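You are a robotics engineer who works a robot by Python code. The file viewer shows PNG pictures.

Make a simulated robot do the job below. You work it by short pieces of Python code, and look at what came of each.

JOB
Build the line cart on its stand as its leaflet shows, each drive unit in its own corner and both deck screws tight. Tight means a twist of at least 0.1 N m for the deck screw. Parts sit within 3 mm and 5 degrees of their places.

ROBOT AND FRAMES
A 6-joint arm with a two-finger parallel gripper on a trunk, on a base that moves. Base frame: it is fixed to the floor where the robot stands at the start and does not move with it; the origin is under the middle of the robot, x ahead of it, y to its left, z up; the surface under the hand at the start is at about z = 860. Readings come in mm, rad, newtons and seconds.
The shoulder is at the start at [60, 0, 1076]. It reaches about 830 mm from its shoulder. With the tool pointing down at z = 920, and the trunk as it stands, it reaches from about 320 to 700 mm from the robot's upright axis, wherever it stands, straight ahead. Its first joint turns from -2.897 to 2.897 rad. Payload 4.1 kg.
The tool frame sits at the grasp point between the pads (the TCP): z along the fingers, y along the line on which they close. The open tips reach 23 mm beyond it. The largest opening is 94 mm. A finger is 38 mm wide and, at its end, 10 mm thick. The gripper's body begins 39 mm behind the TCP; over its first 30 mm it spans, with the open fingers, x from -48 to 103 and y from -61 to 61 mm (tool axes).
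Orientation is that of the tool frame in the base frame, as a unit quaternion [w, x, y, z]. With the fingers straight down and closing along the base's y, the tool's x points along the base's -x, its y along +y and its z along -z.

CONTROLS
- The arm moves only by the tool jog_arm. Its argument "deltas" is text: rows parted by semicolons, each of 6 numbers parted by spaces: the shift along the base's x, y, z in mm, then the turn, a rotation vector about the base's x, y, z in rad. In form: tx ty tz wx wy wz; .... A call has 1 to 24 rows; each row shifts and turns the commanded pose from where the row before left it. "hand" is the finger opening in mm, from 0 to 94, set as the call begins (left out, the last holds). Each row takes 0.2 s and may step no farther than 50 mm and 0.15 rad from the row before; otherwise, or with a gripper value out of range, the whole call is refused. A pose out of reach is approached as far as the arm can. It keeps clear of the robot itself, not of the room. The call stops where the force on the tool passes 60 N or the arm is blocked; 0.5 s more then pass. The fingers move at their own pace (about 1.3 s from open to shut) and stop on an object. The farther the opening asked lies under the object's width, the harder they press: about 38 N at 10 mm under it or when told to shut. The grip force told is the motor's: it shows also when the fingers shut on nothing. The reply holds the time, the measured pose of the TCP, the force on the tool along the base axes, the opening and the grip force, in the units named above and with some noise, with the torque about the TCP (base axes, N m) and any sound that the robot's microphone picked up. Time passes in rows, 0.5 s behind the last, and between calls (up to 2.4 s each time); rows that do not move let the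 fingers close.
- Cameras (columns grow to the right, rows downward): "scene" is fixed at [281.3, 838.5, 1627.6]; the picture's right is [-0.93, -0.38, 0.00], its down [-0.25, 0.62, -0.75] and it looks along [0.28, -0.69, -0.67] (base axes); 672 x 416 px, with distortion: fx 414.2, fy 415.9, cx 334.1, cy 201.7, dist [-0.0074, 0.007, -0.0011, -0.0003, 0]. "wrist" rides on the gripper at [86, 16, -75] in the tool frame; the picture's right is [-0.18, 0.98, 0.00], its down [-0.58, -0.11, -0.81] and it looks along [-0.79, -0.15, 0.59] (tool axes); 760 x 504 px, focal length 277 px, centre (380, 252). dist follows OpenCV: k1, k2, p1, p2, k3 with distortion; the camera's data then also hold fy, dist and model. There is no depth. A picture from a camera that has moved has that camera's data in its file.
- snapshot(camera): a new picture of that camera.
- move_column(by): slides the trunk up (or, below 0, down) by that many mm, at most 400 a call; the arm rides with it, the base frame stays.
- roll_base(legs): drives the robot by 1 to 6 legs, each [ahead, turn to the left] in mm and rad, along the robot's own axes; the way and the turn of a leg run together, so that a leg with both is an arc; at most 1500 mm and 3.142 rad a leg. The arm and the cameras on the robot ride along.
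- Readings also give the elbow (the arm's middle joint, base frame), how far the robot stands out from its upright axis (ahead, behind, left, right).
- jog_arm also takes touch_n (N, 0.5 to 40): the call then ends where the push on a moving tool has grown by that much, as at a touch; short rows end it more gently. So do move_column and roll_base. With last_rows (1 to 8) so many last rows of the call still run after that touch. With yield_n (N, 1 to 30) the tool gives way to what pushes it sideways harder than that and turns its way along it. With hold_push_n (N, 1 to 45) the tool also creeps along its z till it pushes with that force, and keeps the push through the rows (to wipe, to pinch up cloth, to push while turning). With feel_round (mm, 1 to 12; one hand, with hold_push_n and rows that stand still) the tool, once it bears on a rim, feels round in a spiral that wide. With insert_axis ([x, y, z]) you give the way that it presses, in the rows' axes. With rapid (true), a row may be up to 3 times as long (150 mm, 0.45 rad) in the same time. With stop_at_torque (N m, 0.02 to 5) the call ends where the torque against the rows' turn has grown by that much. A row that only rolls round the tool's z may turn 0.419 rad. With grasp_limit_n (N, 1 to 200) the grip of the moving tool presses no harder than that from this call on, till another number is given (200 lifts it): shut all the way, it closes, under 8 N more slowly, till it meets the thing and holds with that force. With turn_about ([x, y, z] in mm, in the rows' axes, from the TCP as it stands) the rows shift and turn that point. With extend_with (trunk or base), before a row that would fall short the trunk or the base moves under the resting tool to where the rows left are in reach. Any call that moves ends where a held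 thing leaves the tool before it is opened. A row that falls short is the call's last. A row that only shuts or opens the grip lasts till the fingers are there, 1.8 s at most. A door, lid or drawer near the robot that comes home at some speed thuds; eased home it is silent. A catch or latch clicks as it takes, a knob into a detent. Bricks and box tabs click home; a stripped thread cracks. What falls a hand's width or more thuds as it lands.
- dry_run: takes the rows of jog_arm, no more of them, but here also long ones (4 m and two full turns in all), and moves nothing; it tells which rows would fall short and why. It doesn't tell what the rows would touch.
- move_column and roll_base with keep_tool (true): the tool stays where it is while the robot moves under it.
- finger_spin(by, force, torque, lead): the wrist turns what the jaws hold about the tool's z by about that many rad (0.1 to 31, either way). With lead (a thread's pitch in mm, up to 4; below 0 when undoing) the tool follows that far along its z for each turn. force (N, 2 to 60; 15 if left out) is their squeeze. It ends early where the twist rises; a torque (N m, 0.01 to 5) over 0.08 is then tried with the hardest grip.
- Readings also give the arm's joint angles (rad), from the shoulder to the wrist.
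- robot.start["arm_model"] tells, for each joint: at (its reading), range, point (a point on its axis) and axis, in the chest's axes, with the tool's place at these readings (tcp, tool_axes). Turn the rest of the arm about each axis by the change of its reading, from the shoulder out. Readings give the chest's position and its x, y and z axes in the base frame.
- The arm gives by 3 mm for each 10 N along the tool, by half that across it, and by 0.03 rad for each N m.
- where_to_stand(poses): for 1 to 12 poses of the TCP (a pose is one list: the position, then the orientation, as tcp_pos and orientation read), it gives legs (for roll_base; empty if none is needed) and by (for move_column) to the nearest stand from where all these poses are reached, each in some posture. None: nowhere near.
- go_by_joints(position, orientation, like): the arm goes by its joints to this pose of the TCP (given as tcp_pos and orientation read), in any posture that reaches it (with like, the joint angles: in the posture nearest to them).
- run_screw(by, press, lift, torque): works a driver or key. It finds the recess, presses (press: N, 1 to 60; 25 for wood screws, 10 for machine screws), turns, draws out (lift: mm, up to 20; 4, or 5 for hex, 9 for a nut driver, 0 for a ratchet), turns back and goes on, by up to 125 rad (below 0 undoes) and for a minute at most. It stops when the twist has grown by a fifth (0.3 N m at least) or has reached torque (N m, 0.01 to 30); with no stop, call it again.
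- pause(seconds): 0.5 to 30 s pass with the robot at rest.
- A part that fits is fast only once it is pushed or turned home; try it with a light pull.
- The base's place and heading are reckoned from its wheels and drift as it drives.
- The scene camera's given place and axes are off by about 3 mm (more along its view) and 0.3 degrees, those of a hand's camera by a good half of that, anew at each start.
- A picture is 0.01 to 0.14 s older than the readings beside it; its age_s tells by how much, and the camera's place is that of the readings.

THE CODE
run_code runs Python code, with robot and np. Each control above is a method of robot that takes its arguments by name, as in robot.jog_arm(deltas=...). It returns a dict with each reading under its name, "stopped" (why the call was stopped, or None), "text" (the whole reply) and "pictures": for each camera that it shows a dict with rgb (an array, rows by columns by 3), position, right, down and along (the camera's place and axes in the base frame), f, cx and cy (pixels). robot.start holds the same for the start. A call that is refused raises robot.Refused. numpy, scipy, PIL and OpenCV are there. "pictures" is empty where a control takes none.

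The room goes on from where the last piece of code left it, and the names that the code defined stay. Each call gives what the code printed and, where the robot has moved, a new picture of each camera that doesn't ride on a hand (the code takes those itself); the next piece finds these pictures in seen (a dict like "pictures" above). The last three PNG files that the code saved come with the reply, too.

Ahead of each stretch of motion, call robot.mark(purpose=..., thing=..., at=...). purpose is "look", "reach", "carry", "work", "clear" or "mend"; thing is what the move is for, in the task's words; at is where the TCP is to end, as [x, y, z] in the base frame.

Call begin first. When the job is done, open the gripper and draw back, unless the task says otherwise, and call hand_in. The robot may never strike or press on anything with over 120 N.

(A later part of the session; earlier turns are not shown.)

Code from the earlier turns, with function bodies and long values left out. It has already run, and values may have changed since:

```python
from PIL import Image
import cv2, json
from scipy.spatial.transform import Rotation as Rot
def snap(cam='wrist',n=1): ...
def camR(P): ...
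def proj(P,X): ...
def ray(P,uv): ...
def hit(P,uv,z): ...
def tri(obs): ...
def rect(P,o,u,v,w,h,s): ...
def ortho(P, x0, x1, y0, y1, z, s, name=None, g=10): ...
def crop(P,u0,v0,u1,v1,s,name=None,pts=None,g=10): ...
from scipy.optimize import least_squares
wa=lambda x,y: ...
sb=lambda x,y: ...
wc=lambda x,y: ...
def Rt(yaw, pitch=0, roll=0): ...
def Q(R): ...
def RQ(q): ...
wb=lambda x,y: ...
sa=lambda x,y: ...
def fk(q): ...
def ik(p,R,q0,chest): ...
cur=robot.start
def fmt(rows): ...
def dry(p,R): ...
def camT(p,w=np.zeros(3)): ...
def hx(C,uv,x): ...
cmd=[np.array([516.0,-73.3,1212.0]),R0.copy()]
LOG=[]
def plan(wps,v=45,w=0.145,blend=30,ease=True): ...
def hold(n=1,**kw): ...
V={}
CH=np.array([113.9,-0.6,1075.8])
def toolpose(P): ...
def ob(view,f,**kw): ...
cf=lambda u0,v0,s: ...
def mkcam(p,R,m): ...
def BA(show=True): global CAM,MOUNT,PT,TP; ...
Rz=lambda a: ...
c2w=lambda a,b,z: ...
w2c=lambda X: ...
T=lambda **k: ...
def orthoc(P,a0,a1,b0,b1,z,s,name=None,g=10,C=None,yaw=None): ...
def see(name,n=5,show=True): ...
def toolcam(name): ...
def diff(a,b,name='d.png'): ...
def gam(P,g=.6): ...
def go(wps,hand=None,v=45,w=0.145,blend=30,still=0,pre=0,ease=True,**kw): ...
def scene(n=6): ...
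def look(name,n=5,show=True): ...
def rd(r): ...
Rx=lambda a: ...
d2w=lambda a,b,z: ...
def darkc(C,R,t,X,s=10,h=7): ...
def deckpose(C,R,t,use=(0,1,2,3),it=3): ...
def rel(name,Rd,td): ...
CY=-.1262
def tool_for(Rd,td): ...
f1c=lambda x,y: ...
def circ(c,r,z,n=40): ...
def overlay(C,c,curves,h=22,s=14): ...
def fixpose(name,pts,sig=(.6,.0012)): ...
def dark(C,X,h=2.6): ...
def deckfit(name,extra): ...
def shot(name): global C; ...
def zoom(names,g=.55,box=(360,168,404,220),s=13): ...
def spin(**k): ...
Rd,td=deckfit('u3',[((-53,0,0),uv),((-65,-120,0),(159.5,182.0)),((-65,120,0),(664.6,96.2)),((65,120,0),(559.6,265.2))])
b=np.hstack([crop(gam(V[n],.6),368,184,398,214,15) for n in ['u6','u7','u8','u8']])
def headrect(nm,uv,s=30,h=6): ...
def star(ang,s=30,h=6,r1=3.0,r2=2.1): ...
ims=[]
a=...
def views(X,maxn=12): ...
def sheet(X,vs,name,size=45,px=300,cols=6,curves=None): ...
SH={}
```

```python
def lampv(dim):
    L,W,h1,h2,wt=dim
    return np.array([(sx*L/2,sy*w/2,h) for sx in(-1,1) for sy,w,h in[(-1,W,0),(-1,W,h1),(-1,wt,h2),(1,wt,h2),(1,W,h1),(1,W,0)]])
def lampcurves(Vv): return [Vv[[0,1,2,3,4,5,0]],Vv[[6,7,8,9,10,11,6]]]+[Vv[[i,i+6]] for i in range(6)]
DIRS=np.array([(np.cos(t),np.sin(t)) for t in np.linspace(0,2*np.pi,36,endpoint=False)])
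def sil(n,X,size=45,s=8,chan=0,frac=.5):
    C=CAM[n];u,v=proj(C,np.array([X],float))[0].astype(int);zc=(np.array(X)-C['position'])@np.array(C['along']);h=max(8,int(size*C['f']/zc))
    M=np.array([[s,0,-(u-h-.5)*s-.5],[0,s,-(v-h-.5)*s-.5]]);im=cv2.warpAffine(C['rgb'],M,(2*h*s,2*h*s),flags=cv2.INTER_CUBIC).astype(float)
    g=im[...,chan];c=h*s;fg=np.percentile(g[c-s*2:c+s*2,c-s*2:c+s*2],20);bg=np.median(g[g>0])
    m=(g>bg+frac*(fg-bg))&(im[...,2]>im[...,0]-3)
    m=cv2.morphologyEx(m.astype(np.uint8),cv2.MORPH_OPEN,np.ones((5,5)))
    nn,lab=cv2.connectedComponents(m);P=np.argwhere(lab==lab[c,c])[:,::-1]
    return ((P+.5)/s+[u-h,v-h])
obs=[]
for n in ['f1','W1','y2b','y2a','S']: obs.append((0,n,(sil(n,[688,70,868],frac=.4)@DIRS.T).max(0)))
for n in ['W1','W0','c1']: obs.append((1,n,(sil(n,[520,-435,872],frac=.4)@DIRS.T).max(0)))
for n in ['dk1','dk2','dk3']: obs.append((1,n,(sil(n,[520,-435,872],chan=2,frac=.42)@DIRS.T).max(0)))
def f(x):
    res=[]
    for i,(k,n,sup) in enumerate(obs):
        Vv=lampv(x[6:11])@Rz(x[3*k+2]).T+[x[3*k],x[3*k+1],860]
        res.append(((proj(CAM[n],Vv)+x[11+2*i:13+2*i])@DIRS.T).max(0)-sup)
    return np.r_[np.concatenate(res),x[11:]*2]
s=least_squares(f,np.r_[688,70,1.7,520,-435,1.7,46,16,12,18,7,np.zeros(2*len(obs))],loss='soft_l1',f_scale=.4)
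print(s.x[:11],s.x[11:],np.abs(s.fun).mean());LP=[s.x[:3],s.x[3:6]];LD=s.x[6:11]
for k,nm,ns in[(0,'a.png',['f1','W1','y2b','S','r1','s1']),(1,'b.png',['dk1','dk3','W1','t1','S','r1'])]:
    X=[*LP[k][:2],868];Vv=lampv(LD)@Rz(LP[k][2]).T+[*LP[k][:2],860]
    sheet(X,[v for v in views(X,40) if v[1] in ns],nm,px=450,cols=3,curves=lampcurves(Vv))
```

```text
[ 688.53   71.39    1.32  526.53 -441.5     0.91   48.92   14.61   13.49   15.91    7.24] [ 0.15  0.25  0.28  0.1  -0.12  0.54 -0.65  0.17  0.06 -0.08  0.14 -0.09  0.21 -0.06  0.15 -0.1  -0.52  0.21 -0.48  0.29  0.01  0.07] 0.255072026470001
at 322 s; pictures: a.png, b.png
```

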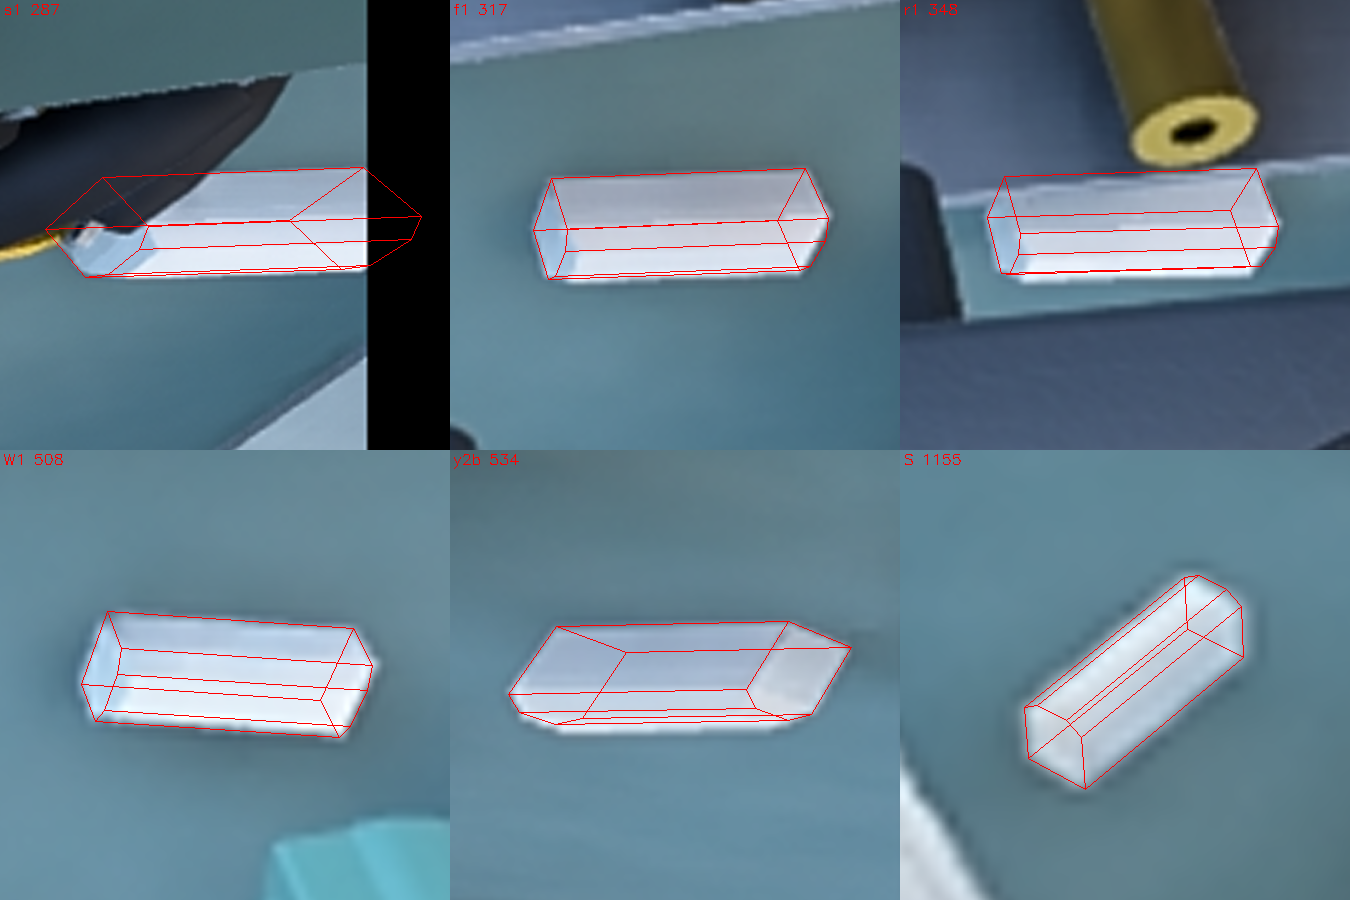

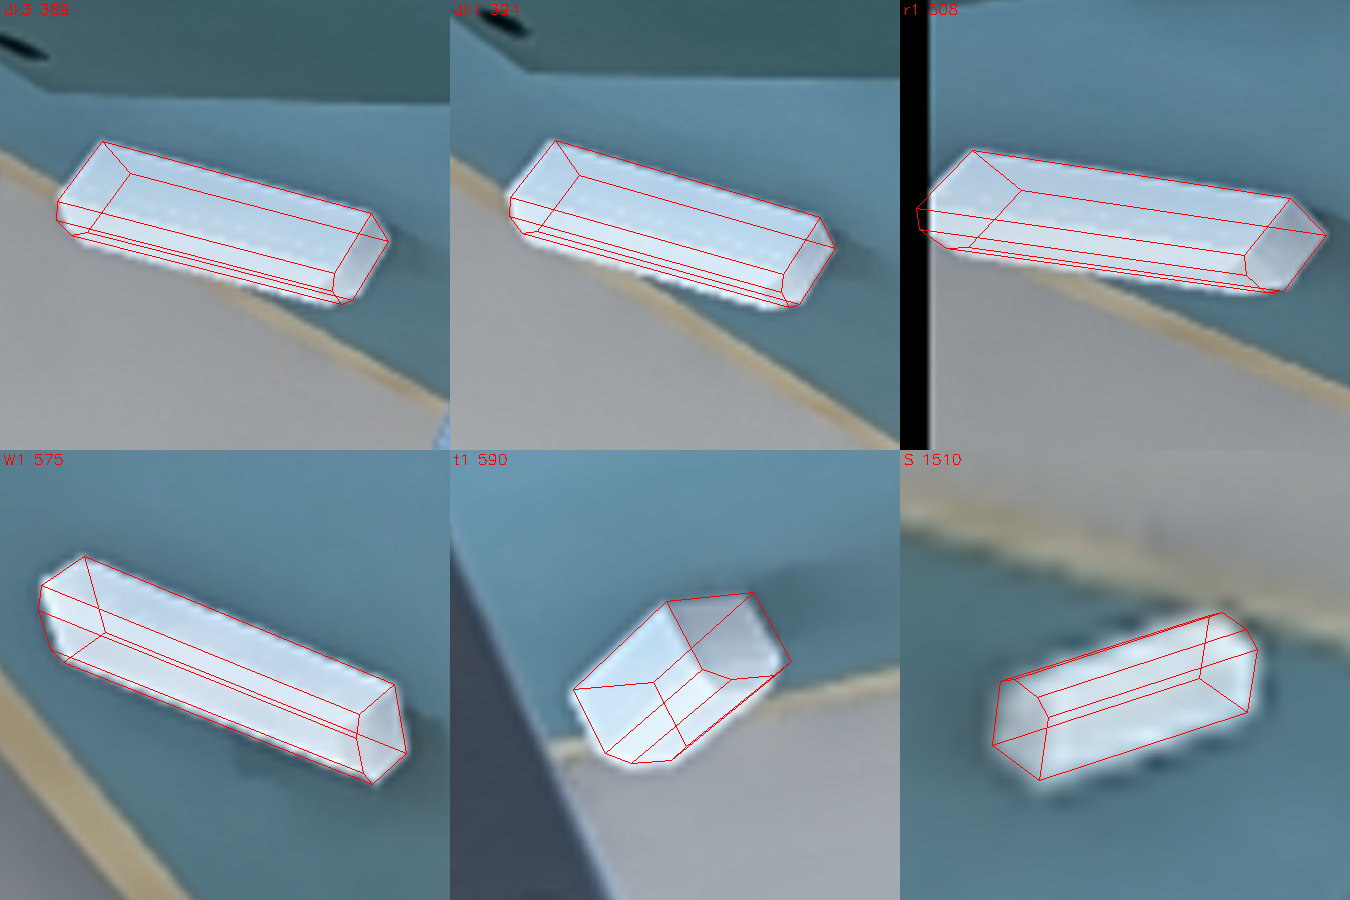

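```python
am=robot.start['arm_model'];print(am)
print(CH,cur['joint angles'])
B=np.array([853.3,-293.3])
def beacurves(c,z0=860,r=15,rw=13): return [circ(c,r,z0),circ(c,r,z0+12),circ(c,r,z0+20.5),circ(c,r,z0+24.5),circ(c,13.3,z0+26)]
X=[*B,874];sheet(X,[v for v in views(X,40) if v[1] in['bt1','bt3','bt2','u8','s7','S']],'a.png',size=32,px=500,cols=3,curves=beacurves(B))
for pit in [0.3,.35,.4,.45,.5,.55,.6]:
    R=Rt(-0.41,pit);p=np.r_[B,872]-R[:,2]*12;p[2]=862+23*np.cos(pit)+19*np.sin(pit)
    for dz in(0,60):
        q,e=ik(p,R,[0.4,1.2,0,.6,0,.8,0],CH+[0,0,dz]);print(pit,dz,p,q,round(e,2))
    print('   ',dry(p,R)[:260])
```

```text
{'at': [0.21188, -0.07784, 0.0, 1.75772, 0.00035, 1.46241, -0.21066], 'range': [[-2.86234, 2.86234], [-1.46608, 2.05949], [0.0, 0.0], [0.03491, 2.56563], [-2.86234, 2.86234], [-2.00713, 2.00713], [-3.00197, 3.00197]], 'point': [[60.0, 0.0, -160.8], [60.0, 0.0, 0.1], [52.9, 1.5, 93.4], [71.6, -2.6, 314.1], [180.2, -25.9, 338.4], [402.8, -73.8, 313.4], [402.8, -73.7, 243.4]], 'axis': [[0.0, 0.0, -1.0], [0.2103, 0.9776, 0.0], [0.0, 0.0, 0.0], [0.2103, 0.9776, 0.0], [0.9718, -0.209, -0.109], [0.2103, 0.9776, 0.0003], [-0.0007, 0.0005, -1.0]], 'slides': [False, False, False, False, False, False, False], 'tcp': [402.7, -73.7, 136.4], 'tool_axes': [[-1.0, 0.0011, 0.0007], [0.0011, 1.0, 0.0005], [-0.0007, 0.0005, -1.0]]}
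[ 113.9    0.2 1080.3] [-0.241, 0.131, 0.0, 2.402, 0.0, 0.588, 1.791]
0.3 0 [ 850.05 -291.89  889.59] [ 0.41  1.49  0.    0.22 -0.    1.05  0.  ] 24.37
0.3 60 [ 850.05 -291.89  889.59] [ 0.41  1.58  0.    0.22 -0.    0.95  0.  ] 28.33
    would fall short: row 1 (row 1: the arm is stretched; short by 39.0 mm and 0.087 rad; no clear posture reaches the last pose from here; it does with the base 100.0 mm ahead and 0.0 to the left; with extend_with the robot looks for a place from which the rows a
0.35 0 [ 849.53 -291.66  890.12] [ 0.41  1.5   0.    0.22 -0.    1.02  0.  ] 17.65
0.35 60 [ 849.53 -291.66  890.12] [ 0.41  1.59  0.    0.22 -0.    0.92  0.  ] 21.76
    would fall short: row 1 (row 1: the arm is stretched; short by 29.0 mm and 0.07 rad; no clear posture reaches the last pose from here; it does with the base 100.0 mm ahead and 0.0 to the left; it does with the tool turned by [-0.209, -0.471, 0.0] rad about the
0.4 0 [ 849.01 -291.44  890.58] [ 0.41  1.5   0.    0.22 -0.    0.99  0.  ] 10.99
0.4 60 [ 849.01 -291.44  890.58] [ 0.41  1.59  0.    0.22 -0.    0.88  0.  ] 15.28
    would fall short: row 1 (row 1: the arm is stretched; short by 19.0 mm and 0.035 rad; no clear posture reaches the last pose from here; it does with the base 100.0 mm ahead and 0.0 to the left; it does with the tool turned by [-0.209, -0.471, 0.0] rad about th
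0.45 0 [ 848.51 -291.22  890.97] [ 0.41  1.5   0.    0.22 -0.    0.95  0.  ] 4.4
0.45 60 [ 848.51 -291.22  890.97] [ 0.41  1.6   0.    0.22 -0.    0.85  0.  ] 8.89
    would fall short: row 1 (row 1: the arm is stretched; short by 8.0 mm and 0.017 rad; no clear posture reaches the last pose from here; it does with the base 100.0 mm ahead and 0.0 to the left; it does with the tool turned by [-0.209, -0.471, 0.0] rad about the
0.5 0 [ 848.02 -291.01  891.29] [ 0.41  1.41  0.    0.4  -0.    0.82  0.  ] 0.0
0.5 60 [ 848.02 -291.01  891.29] [ 0.41  1.6   0.    0.22 -0.    0.81  0.  ] 2.62
    every row is in reach
0.55 0 [ 847.55 -290.8   891.54] [ 0.41  1.33  0.    0.58 -0.    0.68  0.  ] 0.0
0.55 60 [ 847.55 -290.8   891.54] [ 0.41  1.49  0.    0.45 -0.    0.65  0.  ] 0.0
    every row is in reach
0.6 0 [ 847.09 -290.6   891.71] [ 0.41  1.28  0.    0.7  -0.    0.57  0.  ] 0.0
0.6 60 [ 847.09 -290.6   891.71] [ 0.41  1.42  0.    0.6  -0.    0.52  0.01] 0.0
    every row is in reach
at 322 s; pictures: scene, a.png
```

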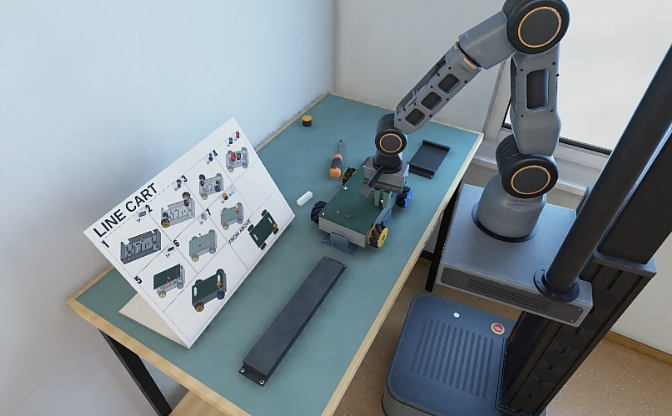

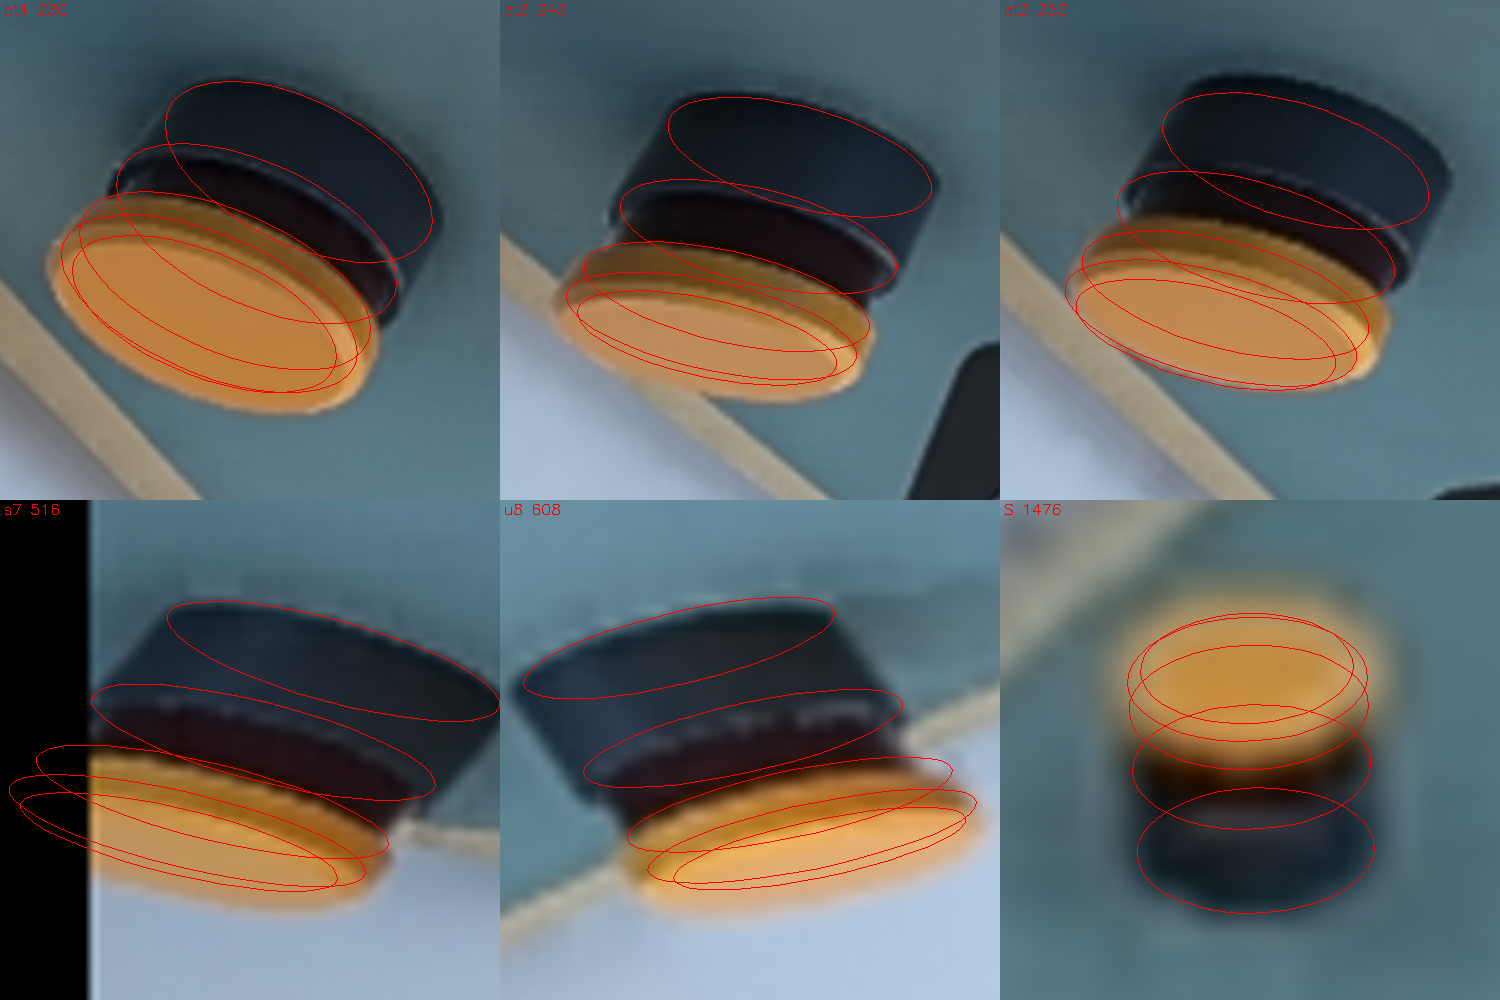

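```python
sel=[l for l in LOG if abs(l[0][0]-467)<2 and abs(l[0][1]-70.2)<1 and l[2]['t']>230 and l[2]['t']<234]
Rb=Rot.from_rotvec(np.mean([Rot.from_matrix(RQ(l[2]['orientation'])@l[1].T).as_rotvec() for l in sel],0)).as_matrix();pb=np.mean([np.array(l[2]['tcp_pos'])-l[0] for l in sel],0)
print(len(sel),pb,Rot.from_matrix(Rb).as_rotvec()*1000)
robot.mark(purpose='clear',thing='near deck screw',at=[467,73,985])
r=hold(1,hand=24)
cmd[0]=np.array(r['tcp_pos'])-pb;cmd[1]=Rb.T@RQ(r['orientation'])
B=np.array([853.6,-293.2]);RB=Rt(-0.41,0.55);pg=np.r_[B,892.7]-[0.5,2.8,0]
robot.mark(purpose='reach',thing='beacon',at=[853.6,-293.2,892.7])
r=go([(cmd[0]+[0,0,40],None),([700,-165,993],Rt(-0.65,0.4)),(pg-RB[:,2]*85,RB),(pg-RB[:,2]*42,RB)],hand=52,v=42,blend=30)
C=see('v1');print(r['joint angles'],r['chest position'])
```

```text
4 [0.52 3.61 0.53] [ 2.58 -6.68 -2.38]
t 322.4 p [467.1, 74.3, 953.3] ypr [-1.548, 0.005, 0.02] F [-0.4, 0.3, -0.2] M [0.01, -0.03, 0.0] gap 24.1 0.1
   >> mean force: [-0.18, -0.1, 0.22]
t 325.9 p [834.4, -285.1, 929.4] ypr [-0.414, -0.548, 0.005] F [-0.7, 0.0, 0.3] M [0.02, -0.01, 0.0] gap 52.2 0.1
   rows 15 cmd [ 832.97 -287.25  928.51] fk [ 833.67 -286.01  928.77]
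   cam in tool [ 89.46  14.58 -74.96] vs cmd [ 88.37  17.16 -75.75] chest [ 112.8    0.5 1081.5]
   pose-cmd [0.28 1.66 0.58] [ 6.12  1.72 -1.45]
[0.41, 1.164, 0.0, 0.784, 0.005, 0.649, 0.0] [112.8, 0.5, 1081.5]
at 326 s; pictures: scene, look.png
```

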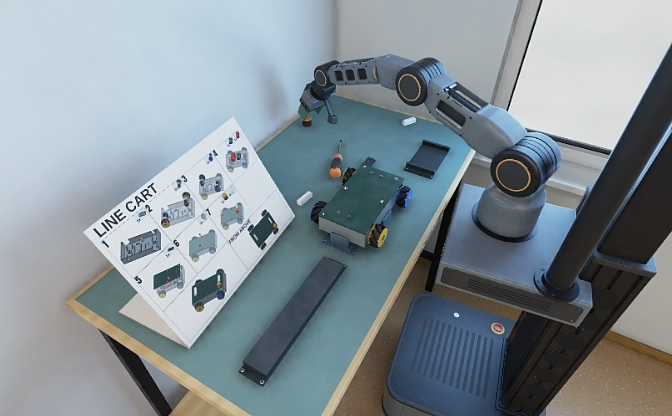

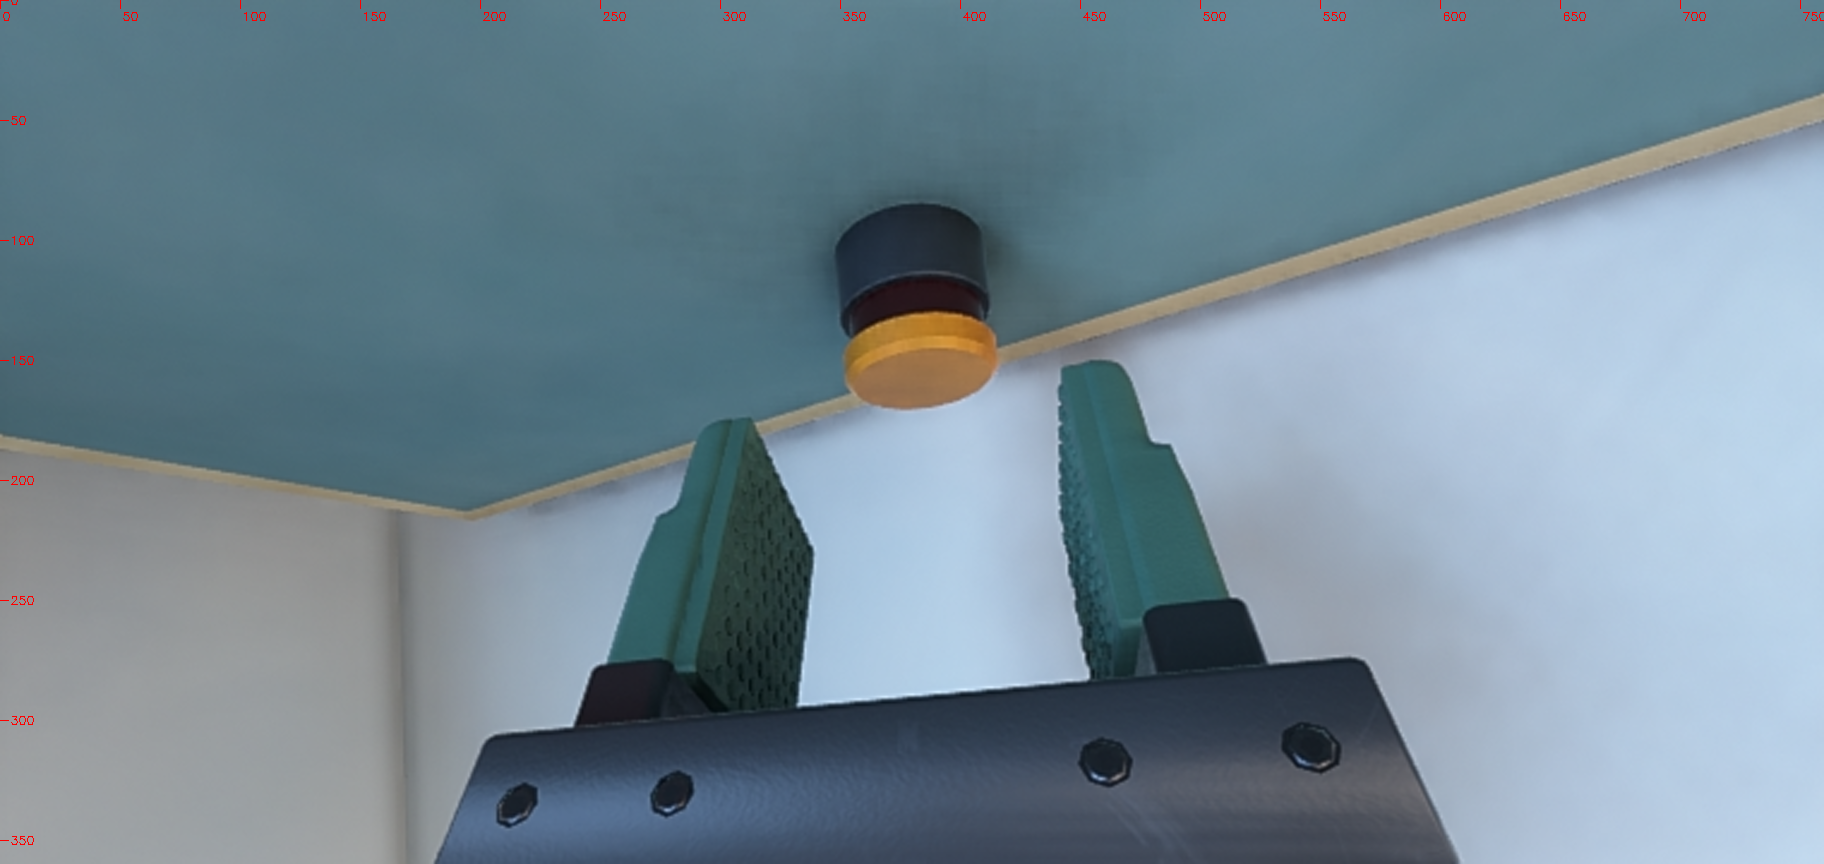

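```python
def beav(r=16,h=(14,22,26.5,28),rt=14.5): return [circ((0,0),r,0,73),circ((0,0),r,h[0],73),circ((0,0),r,h[1],73),circ((0,0),r,h[2],73),circ((0,0),rt,h[3],73)]
def beasil(n,X,s=8,size=36):
    C=CAM[n];u,v=proj(C,np.array([X],float))[0].astype(int);zc=(np.array(X)-C['position'])@np.array(C['along']);h=int(size*C['f']/zc)
    M=np.array([[s,0,-(u-h-.5)*s-.5],[0,s,-(v-h-.5)*s-.5]]);im=cv2.warpAffine(C['rgb'],M,(2*h*s,2*h*s),flags=cv2.INTER_CUBIC).astype(float)
    def big(m):
        m=cv2.morphologyEx(m.astype(np.uint8),cv2.MORPH_OPEN,np.ones((5,5)));nn,lab,st,ce=cv2.connectedComponentsWithStats(m);k=1+np.argmax(st[1:,4]);return (np.argwhere(lab==k)[:,::-1]+.5)/s+[u-h,v-h]
    return big((im[...,0]-im[...,2]>35)&(im[...,1]>70)),big(im[...,1]<0.5*(45+np.percentile(im[:s*h//2,:,1],15)))
o,d=beasil('v1',[*B,874]);so=(o@DIRS.T).max(0);sd=(d@DIRS.T).max(0);up=DIRS[:,1]<-.3
def f(x):
    cu=[c+[x[0],x[1],860] for c in beav(x[2],(14,x[3],x[4]-1.5,x[4]),x[2]-1.5)]
    return np.r_[(proj(CAM['v1'],np.vstack(cu[2:]))@DIRS.T).max(0)-so,((proj(CAM['v1'],cu[0])@DIRS.T).max(0)-sd)[up]]
s=least_squares(f,[*B,16,22,28]);print(s.x,np.abs(s.fun).max())
x=s.x;cu=[c+[x[0],x[1],860] for c in beav(x[2],(14,x[3],x[4]-1.5,x[4]),x[2]-1.5)]
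X=[*B,874];sheet(X,[(0,n,*proj(CAM[n],np.array([X],float))[0].astype(int)) for n in['v1','bt1','bt3']],'a.png',size=30,px=600,cols=3,curves=cu)
```

```text
[ 866.69 -293.4    24.95   18.15   20.06] 22.10466216768134
at 326 s; pictures: a.png
```

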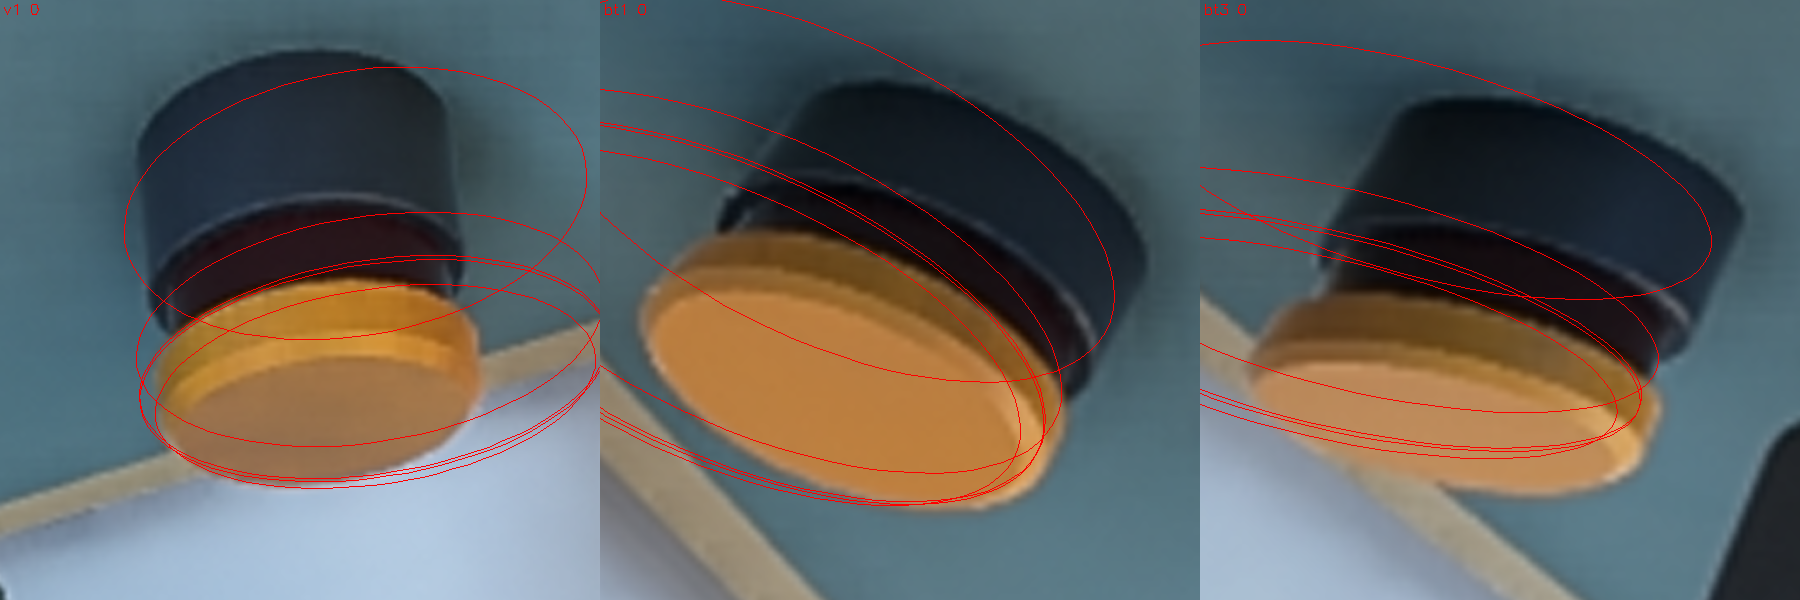

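```python
def beasil(n,X,s=8,size=36,C=None):
    C=C or CAM[n];u,v=proj(C,np.array([X],float))[0].astype(int);zc=(np.array(X)-C['position'])@np.array(C['along']);h=int(size*C['f']/zc)
    M=np.array([[s,0,-(u-h-.5)*s-.5],[0,s,-(v-h-.5)*s-.5]]);im=cv2.warpAffine(C['rgb'],M,(2*h*s,2*h*s),flags=cv2.INTER_CUBIC).astype(float)
    def big(m):
        m=cv2.morphologyEx(m.astype(np.uint8),cv2.MORPH_OPEN,np.ones((5,5)));nn,lab,st,ce=cv2.connectedComponentsWithStats(m);k=1+np.argmax(st[1:,4]);return (np.argwhere(lab==k)[:,::-1]+.5)/s+[u-h,v-h]
    return big((im[...,0]-im[...,1]>20)&(im[...,1]>60)),big(im[...,1]<52)
o,d=beasil('v1',[*B,874]);so=(o@DIRS.T).max(0)+.3;sd=(d@DIRS.T).max(0)
s=least_squares(f,[*B,16,22,28],loss='soft_l1',f_scale=.4);print(s.x,np.abs(s.fun).max())
x=s.x;cu=[c+[x[0],x[1],860] for c in beav(x[2],(14,x[3],x[4]-1.5,x[4]),x[2]-1.5)]
sheet(X,[(0,n,*proj(CAM[n],np.array([X],float))[0].astype(int)) for n in['v1','bt1','bt3']],'a.png',size=30,px=600,cols=3,curves=cu)
```

```text
[ 852.92 -292.11   15.75   21.26   27.83] 1.4411395875648054
at 326 s; pictures: a.png
```

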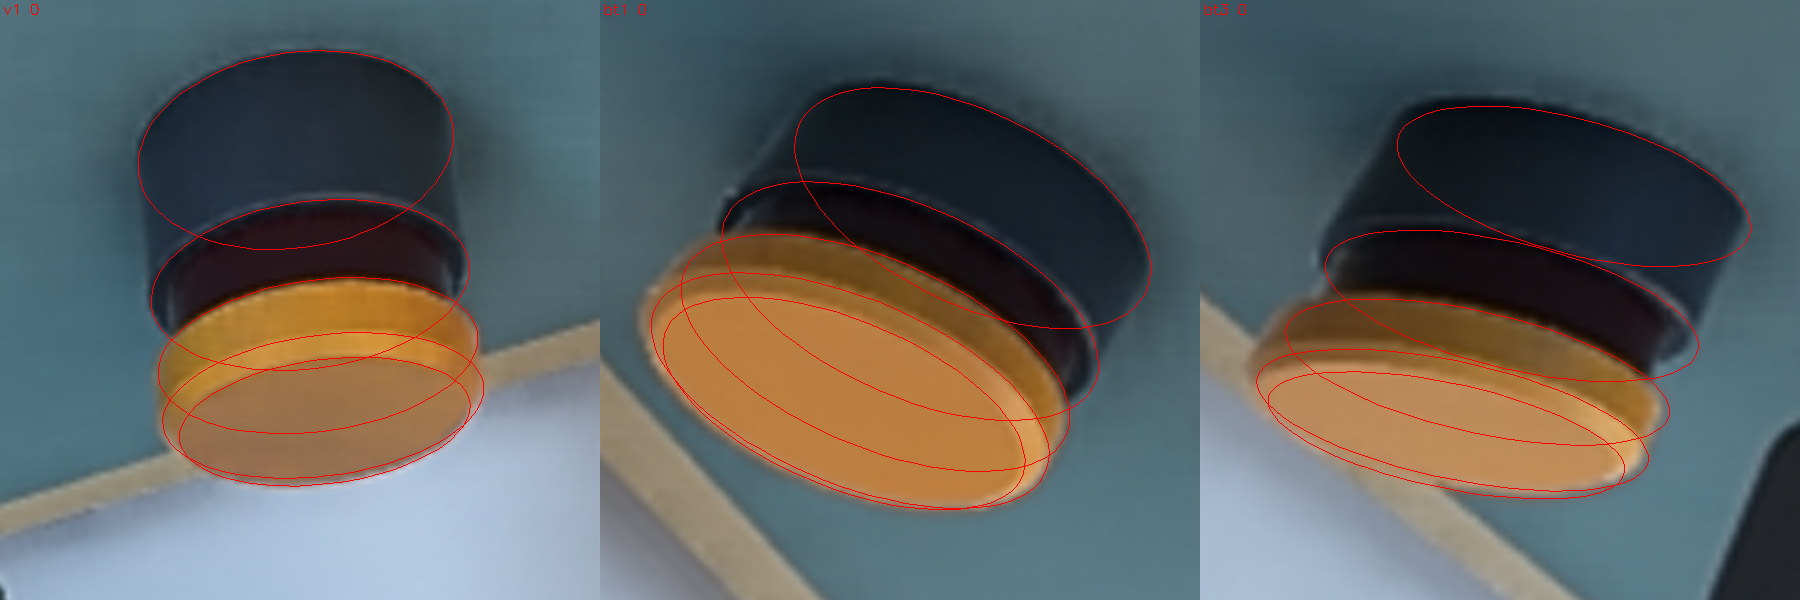

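```python
B=np.array([853.0,-292.2]);pg=np.r_[B,893.2]-(TP['v1'][0]-cmd[0])
r=go([(pg,None)],v=10)
assert not r['stopped'] and abs(r['contact_force'][2])<3
r=hold(1,hand=0)
C=see('v2');print(TP['v2'][0],r['joint angles'],r['chest position'])
S=c2w(-45+.7,-100-.3,928.6)
for yw in [1.1,1.25,1.4]:
    for dz in (33,65):
        q,e=ik(S+[0,0,dz],Rt(yw,.55),[0.4,.2,0,2.3,-.7,.8,-1],CH);print(yw,dz,q,round(e,2))
```

```text
t 327.3 p [853.0, -291.0, 893.4] ypr [-0.414, -0.548, 0.005] F [0.3, 0.0, 0.2] M [-0.02, -0.02, 0.01] gap 52.2 0.0
   rows 6 cmd [ 852.72 -293.86  892.62] fk [ 853.02 -292.2   891.56]
t 328.5 p [853.2, -291.0, 893.9] ypr [-0.414, -0.549, 0.006] F [-0.7, -0.1, 0.5] M [-0.03, -0.02, 0.01] gap 30.7 38.4
   >> mean force: [0.07, -0.12, 0.12]
   cam in tool [ 85.7   14.85 -73.72] vs cmd [ 85.53  17.68 -75.29] chest [ 112.8    0.5 1081.5]
   pose-cmd [0.91 1.71 1.28] [ 4.69 -0.76 -1.67]
[ 853.63 -292.16  893.9 ] [0.407, 1.393, 0.0, 0.45, 0.002, 0.75, 0.005] [112.8, 0.5, 1081.5]
1.1 33 [ 0.42  0.11  0.    2.51  0.92  0.72 -2.28] 0.0
1.1 65 [ 0.42  0.01  0.    2.49  0.82  0.8  -2.15] 0.0
1.25 33 [ 0.42  0.15  0.    2.46  0.83  0.78 -2.34] 0.0
1.25 65 [ 0.42  0.05  0.    2.44  0.75  0.87 -2.23] 0.0
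1.4 33 [ 0.41  0.18  0.    2.41  0.75  0.85 -2.4 ] 0.0
1.4 65 [ 0.41  0.09  0.    2.4   0.69  0.93 -2.3 ] 0.0
at 329 s; pictures: scene, look.png
```

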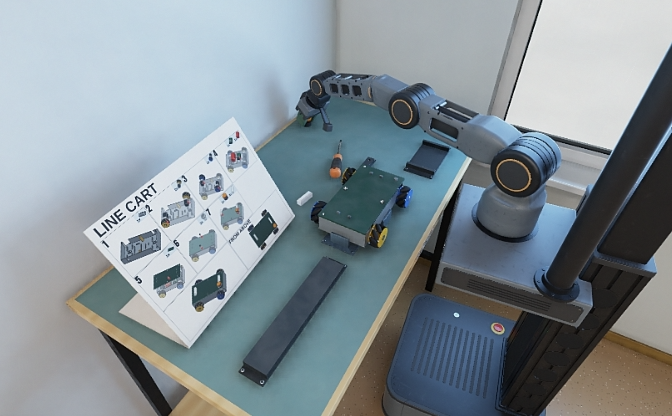

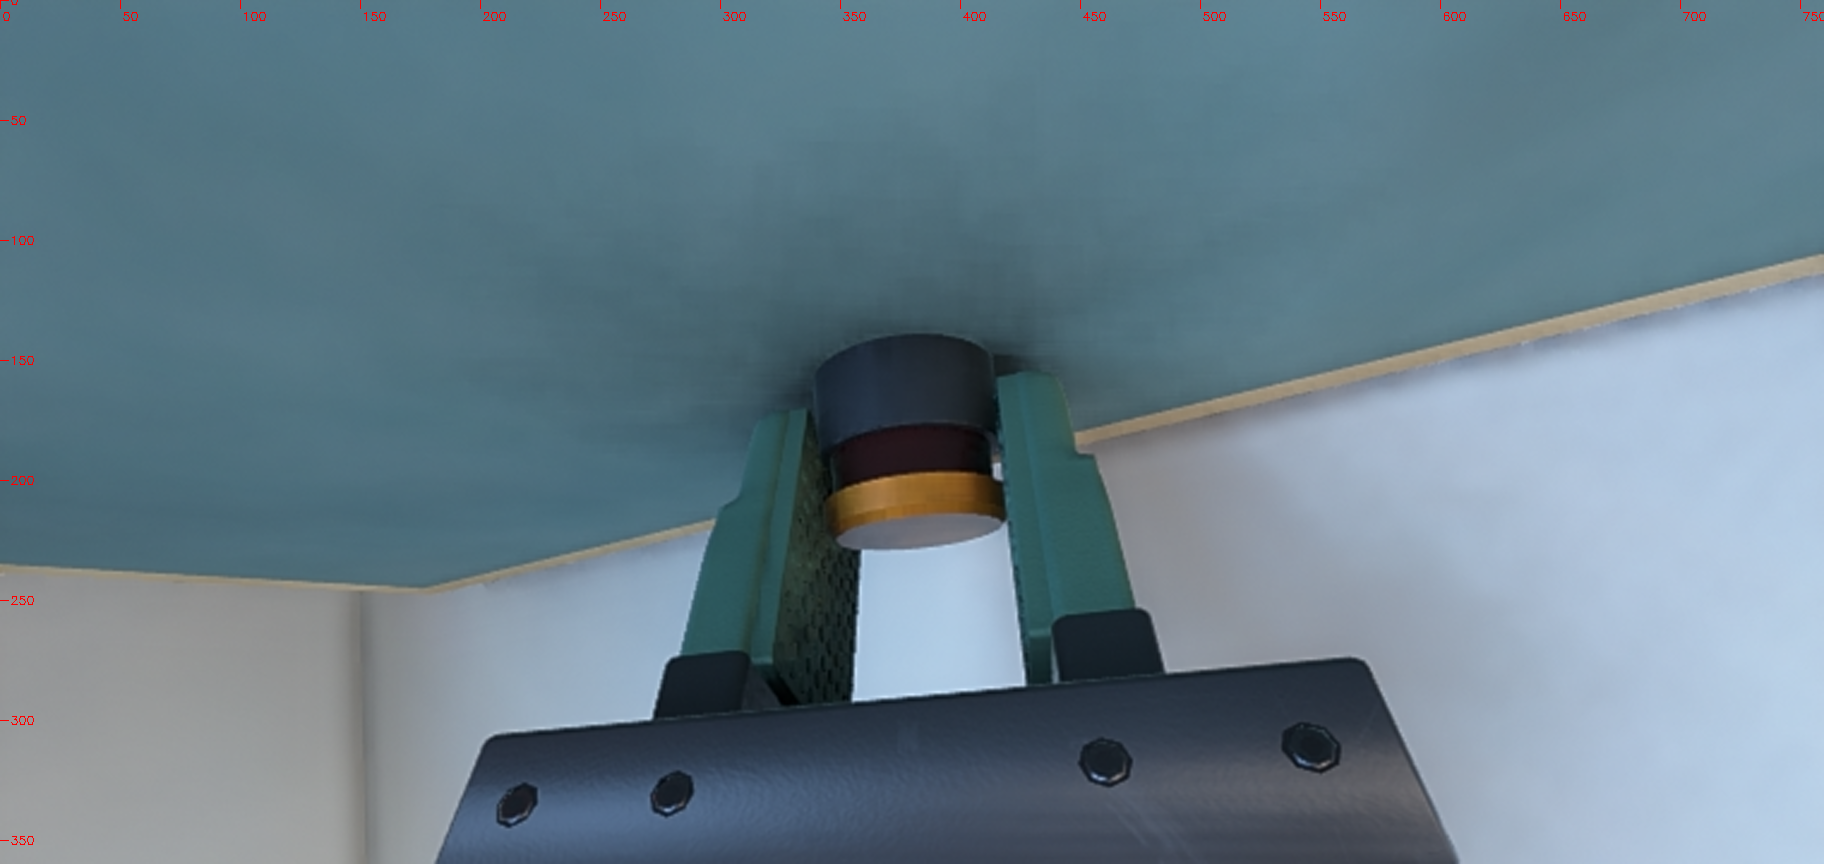

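```python
def edgefit_beacon(n,Rb_,t0,free_rot=True):
    # silhouette support of the cap (lower half) and of the foot (upper half)
    C=CAM[n];o,d=beasil(n,t0+Rb_@[0,0,14]);return o,d
C=CAM['v2']
cu=[c+[*B,860] for c in beav(16,(13.6,21.3,26.3,27.8),14.5)]
sheet([*B,874],[(0,'v2',*proj(C,np.array([[*B,874.]]))[0].astype(int))],'a.png',size=26,px=900,cols=1,curves=cu)
RP=Rt(CY+np.pi/2,.55);ph=S+[0,0,54]-[0.5,2.8,0.5]
wps=[(cmd[0]+[-8,3.5,45],None),([770,-240,1005],Rt(-0.05,.55)),([560,-95,1005],Rt(1.15,.55)),(np.r_[ph[:2],1005],RP),(ph,None)]
def jpath(wps,**k):
    rows,p,R=plan(wps,k.get('v',40),k.get('w',.145),k.get('blend',30),True);p=cmd[0].copy();R=cmd[1];q=np.array(cur['joint angles'])
    for row in rows:
        p=p+row[:3];R=Rot.from_rotvec(row[3:]).as_matrix()@R;q,e=ik(p,R,q,CH);print(p.round(),q,round(e,1))
jpath(wps)
```

```text
[ 849. -292.  912.] [ 0.41  1.31  0.    0.56 -0.    0.72  0.  ] 0.0
[ 835. -284.  945.] [ 0.41  1.14  0.    0.79  0.03  0.67 -0.05] 0.0
[ 810. -267.  969.] [ 0.42  0.97  0.    1.04  0.17  0.6  -0.29] 0.0
[ 783. -249.  992.] [ 0.43  0.82  0.    1.22  0.3   0.59 -0.52] 0.0
[ 758. -232. 1004.] [ 0.44  0.72  0.    1.37  0.42  0.59 -0.74] 0.0
[ 735. -216. 1005.] [ 0.45  0.66  0.    1.48  0.54  0.61 -0.99] 0.0
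[ 710. -199. 1005.] [ 0.47  0.59  0.    1.59  0.64  0.64 -1.22] 0.0
[ 685. -181. 1005.] [ 0.48  0.53  0.    1.68  0.7   0.69 -1.41] 0.0
[ 659. -164. 1005.] [ 0.48  0.48  0.    1.77  0.74  0.75 -1.58] 0.0
[ 634. -146. 1005.] [ 0.49  0.43  0.    1.85  0.75  0.8  -1.73] 0.0
[ 609. -129. 1005.] [ 0.49  0.39  0.    1.92  0.74  0.86 -1.86] 0.0
[ 584. -111. 1005.] [ 0.48  0.34  0.    1.99  0.72  0.91 -1.98] 0.0
[ 563.  -97. 1005.] [ 0.48  0.31  0.    2.04  0.69  0.96 -2.09] 0.0
[ 530.  -75. 1005.] [ 0.46  0.23  0.    2.16  0.68  0.96 -2.16] 0.0
[ 497.  -52. 1005.] [ 0.44  0.15  0.    2.26  0.67  0.97 -2.24] 0.0
[ 466.  -32. 1000.] [ 0.42  0.09  0.    2.36  0.65  0.97 -2.31] 0.0
[463. -30. 982.] [ 0.41  0.13  0.    2.39  0.68  0.92 -2.36] 0.0
at 329 s; pictures: a.png
```

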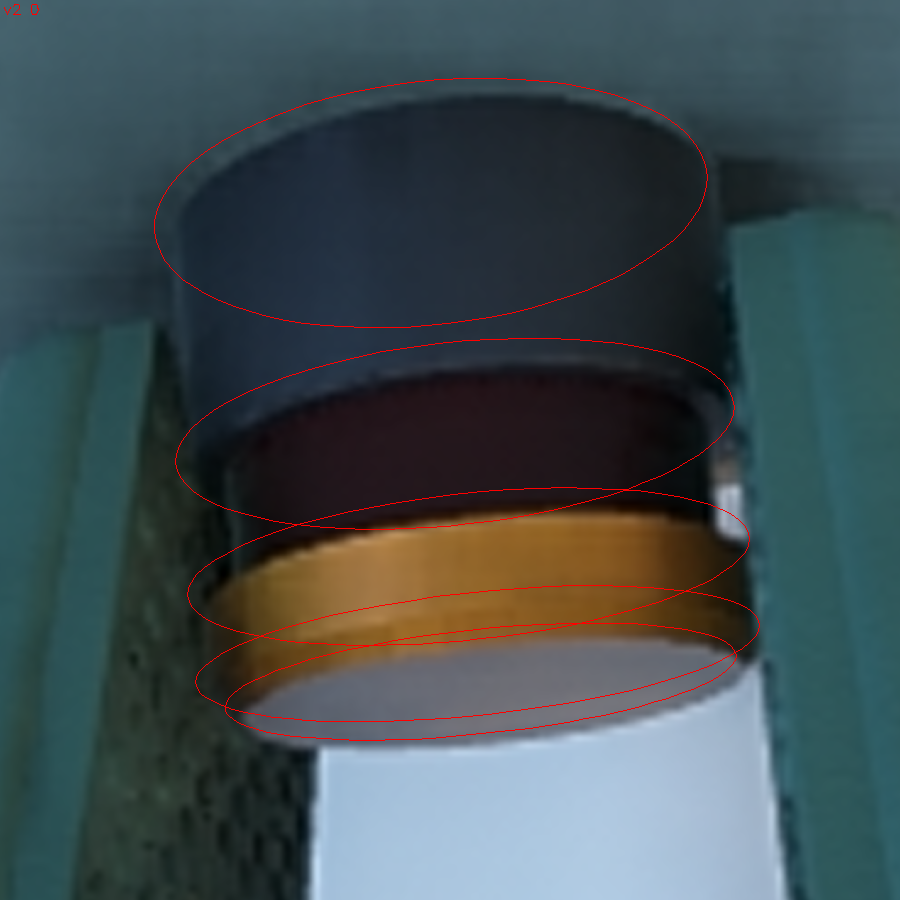

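```python
from scipy.ndimage import map_coordinates
def edges(C,P,T,w=2.0):
    # P,T: 3D points and tangents -> measured edge points, normals, strengths
    u=proj(C,P);t=proj(C,P+.05*T)-u;t/=np.linalg.norm(t,axis=1)[:,None];n=np.c_[-t[:,1],t[:,0]]
    ds=np.arange(-w-.5,w+.51,.1);im=C['rgb'].astype(float);g=0
    prof=0
    for al in(-1,0,1):
        Q_=u[:,None]+ds[None,:,None]*n[:,None]+al*t[:,None]-.5
        prof=prof+np.stack([map_coordinates(im[...,c],[Q_[...,1],Q_[...,0]],order=3,mode='nearest') for c in range(3)],-1)/3
    g=np.linalg.norm(prof[:,10:]-prof[:,:-10],axis=2);k=g.argmax(1);d=ds[5:-5][k]
    ok=(k>0)&(k<g.shape[1]-1)
    return u+d[:,None]*n,n,g.max(1)*ok
def beapts(C,R_,t,dm):
    r,h2,h3,rt=dm;o=(C['position']-t)@R_;a0=np.arctan2(o[1],o[0]);aa=np.arccos(r/np.hypot(*o[:2]));P=[];T=[]
    def arc(rr,z,a,b,n):
        for x in np.linspace(a,b,n)+a0: P.append((rr*np.cos(x),rr*np.sin(x),z));T.append((-np.sin(x),np.cos(x),0))
    arc(r,0,-1.3,1.3,25);arc(r,h2,-1.1,1.1,21);arc(rt,h3,-1.1,1.1,17);arc(rt,h3,2.5,3.78,13)
    for sg in(-1,1):
        for z in [2,3.5,5,6.5,8,9.5,11,23,24.5]: P.append((r*np.cos(a0+sg*aa),r*np.sin(a0+sg*aa),z));T.append((0,0,1))
    return np.array(P)@R_.T+t,np.array(T,float)@R_.T
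ns=['v1','bt1','bt3','v2'];I3=np.eye(3)
x=np.r_[15.7,21.7,27.9,14.2,853.2,-292.4,854.7,-292.0,np.zeros(12)];x[11:14]=[.3,-.8,0];x[14:17]=[.3,-.8,-.5]
tt=lambda x,i:np.r_[x[6:8] if i==3 else x[4:6],860]+x[8+3*i:11+3*i]
for it in range(3):
    E=[edges(CAM[n],*beapts(CAM[n],I3,tt(x,i),x[:4]),w=1.6) for i,n in enumerate(ns)]
    f=lambda x:np.r_[np.concatenate([((proj(CAM[n],beapts(CAM[n],I3,tt(x,i),x[:4])[0])-E[i][0])*E[i][1]).sum(1)*(E[i][2]>7)/.5 for i,n in enumerate(ns)]),x[8:]/.5]
    s=least_squares(f,x,loss='soft_l1');x=s.x;print(x,np.abs(s.fun).mean()*.5)
BD=x[:4];p,R=TP['v2'];bt=R.T@(tt(x,3)-p);bR=R.T.copy();print('beacon foot in tool',bt,'hand',(tt(x,3)-p)@Rz(-.41))
cu=[c+tt(x,3) for c in beav(BD[0],(14,BD[1],BD[2]-1.5,BD[2]),BD[3])]
sheet([*B,874],[(0,'v2',*proj(C,np.array([[*B,874.]]))[0].astype(int))],'a.png',size=26,px=700,cols=1,curves=cu)
```

```text
[  15.77   21.72   27.99   14.46  853.29 -292.75  854.06 -291.84    0.07    0.2    -0.49   -0.28   -0.06    0.04    0.19   -0.13   -0.46   -0.
    0.      0.51] 0.1640493341632109
[  15.79   21.7    27.95   14.47  853.26 -292.71  853.78 -291.86    0.05    0.18   -0.44   -0.26    0.03   -0.      0.19   -0.22   -0.41   -0.
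    0.      0.63] 0.20002161916270247
[  15.77   21.71   27.97   14.46  853.24 -292.71  853.82 -291.92    0.04    0.2    -0.43   -0.25    0.02   -0.01    0.2    -0.22   -0.42   -0.
   -0.      0.59] 0.20670087798731573
beacon foot in tool [17.31  0.13 28.45] hand [  0.07   0.29 -33.31]
at 329 s; pictures: a.png
```

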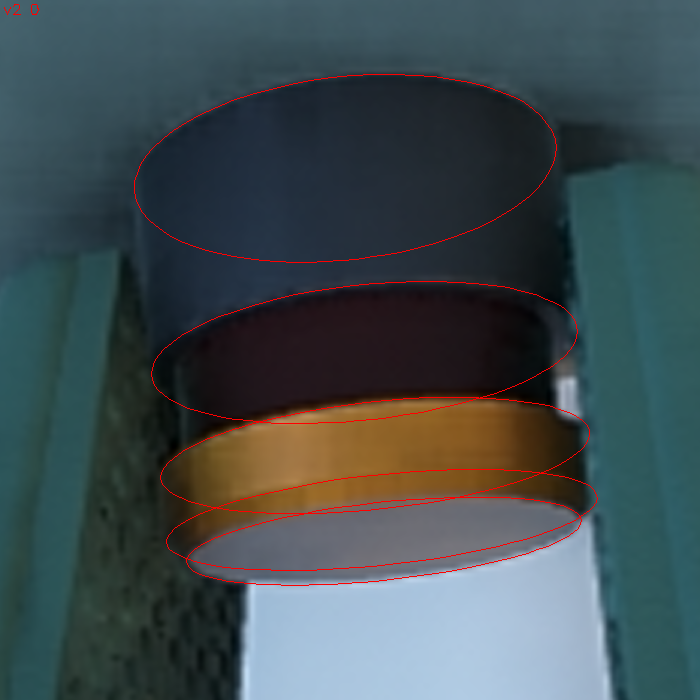

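```python
robot.mark(purpose='carry',thing='beacon',at=(S+[0,0,33.3]).round(1).tolist())
r=go(wps,v=40)
C=see('v3');print(r['joint angles'],r['chest position'])
# studs as seen from u3, in deck axes
def deckcam(name,Rd,td):
    P=dict(CAM[name]);P['position']=(P['position']-td)@Rd
    for k in('right','down','along'):P[k]=np.array(P[k])@Rd
    return P
D3=deckcam('u3',Rd,td)
def sq(c,h,z): return np.array([(c[0]+a*h,c[1]+b*h,z) for a,b in[(-1,-1),(-1,1),(1,1),(1,-1),(-1,-1)]])
ims=[overlay(D3,(-45,-100,3),[circ((-45,-100),6,0),circ((-45,-100),6,5),circ((-45,-100),4.5,6.5)],h=15,s=12)]
for c in[(-6.5,-91),(23.5,-91),(-6.5,91),(23.5,91)]: ims.append(overlay(D3,(*c,3),[sq(c,3.5,0),sq(c,3.5,5),sq(c,2.3,6.5)],h=15,s=12))
Image.fromarray(np.hstack(ims)).save('a.png')
```

```text
t 332.4 p [463.6, -26.9, 982.6] ypr [1.441, -0.546, 0.005] F [-0.6, 0.0, -0.6] M [0.02, -0.02, -0.01] gap 30.7 38.1
   rows 17 cmd [462.8  -29.79 982.1 ] fk [463.87 -28.65 981.35]
   cam in tool [ 87.8   17.72 -75.3 ] vs cmd [ 84.68  17.24 -74.56] chest [ 112.7    0.6 1081.5]
   pose-cmd [0.33 2.02 0.35] [-4.83  5.84 -0.65]
[0.405, 0.133, 0.0, 2.384, 0.675, 0.916, -2.346] [112.7, 0.6, 1081.5]
at 332 s; pictures: scene, look.png, a.png
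```

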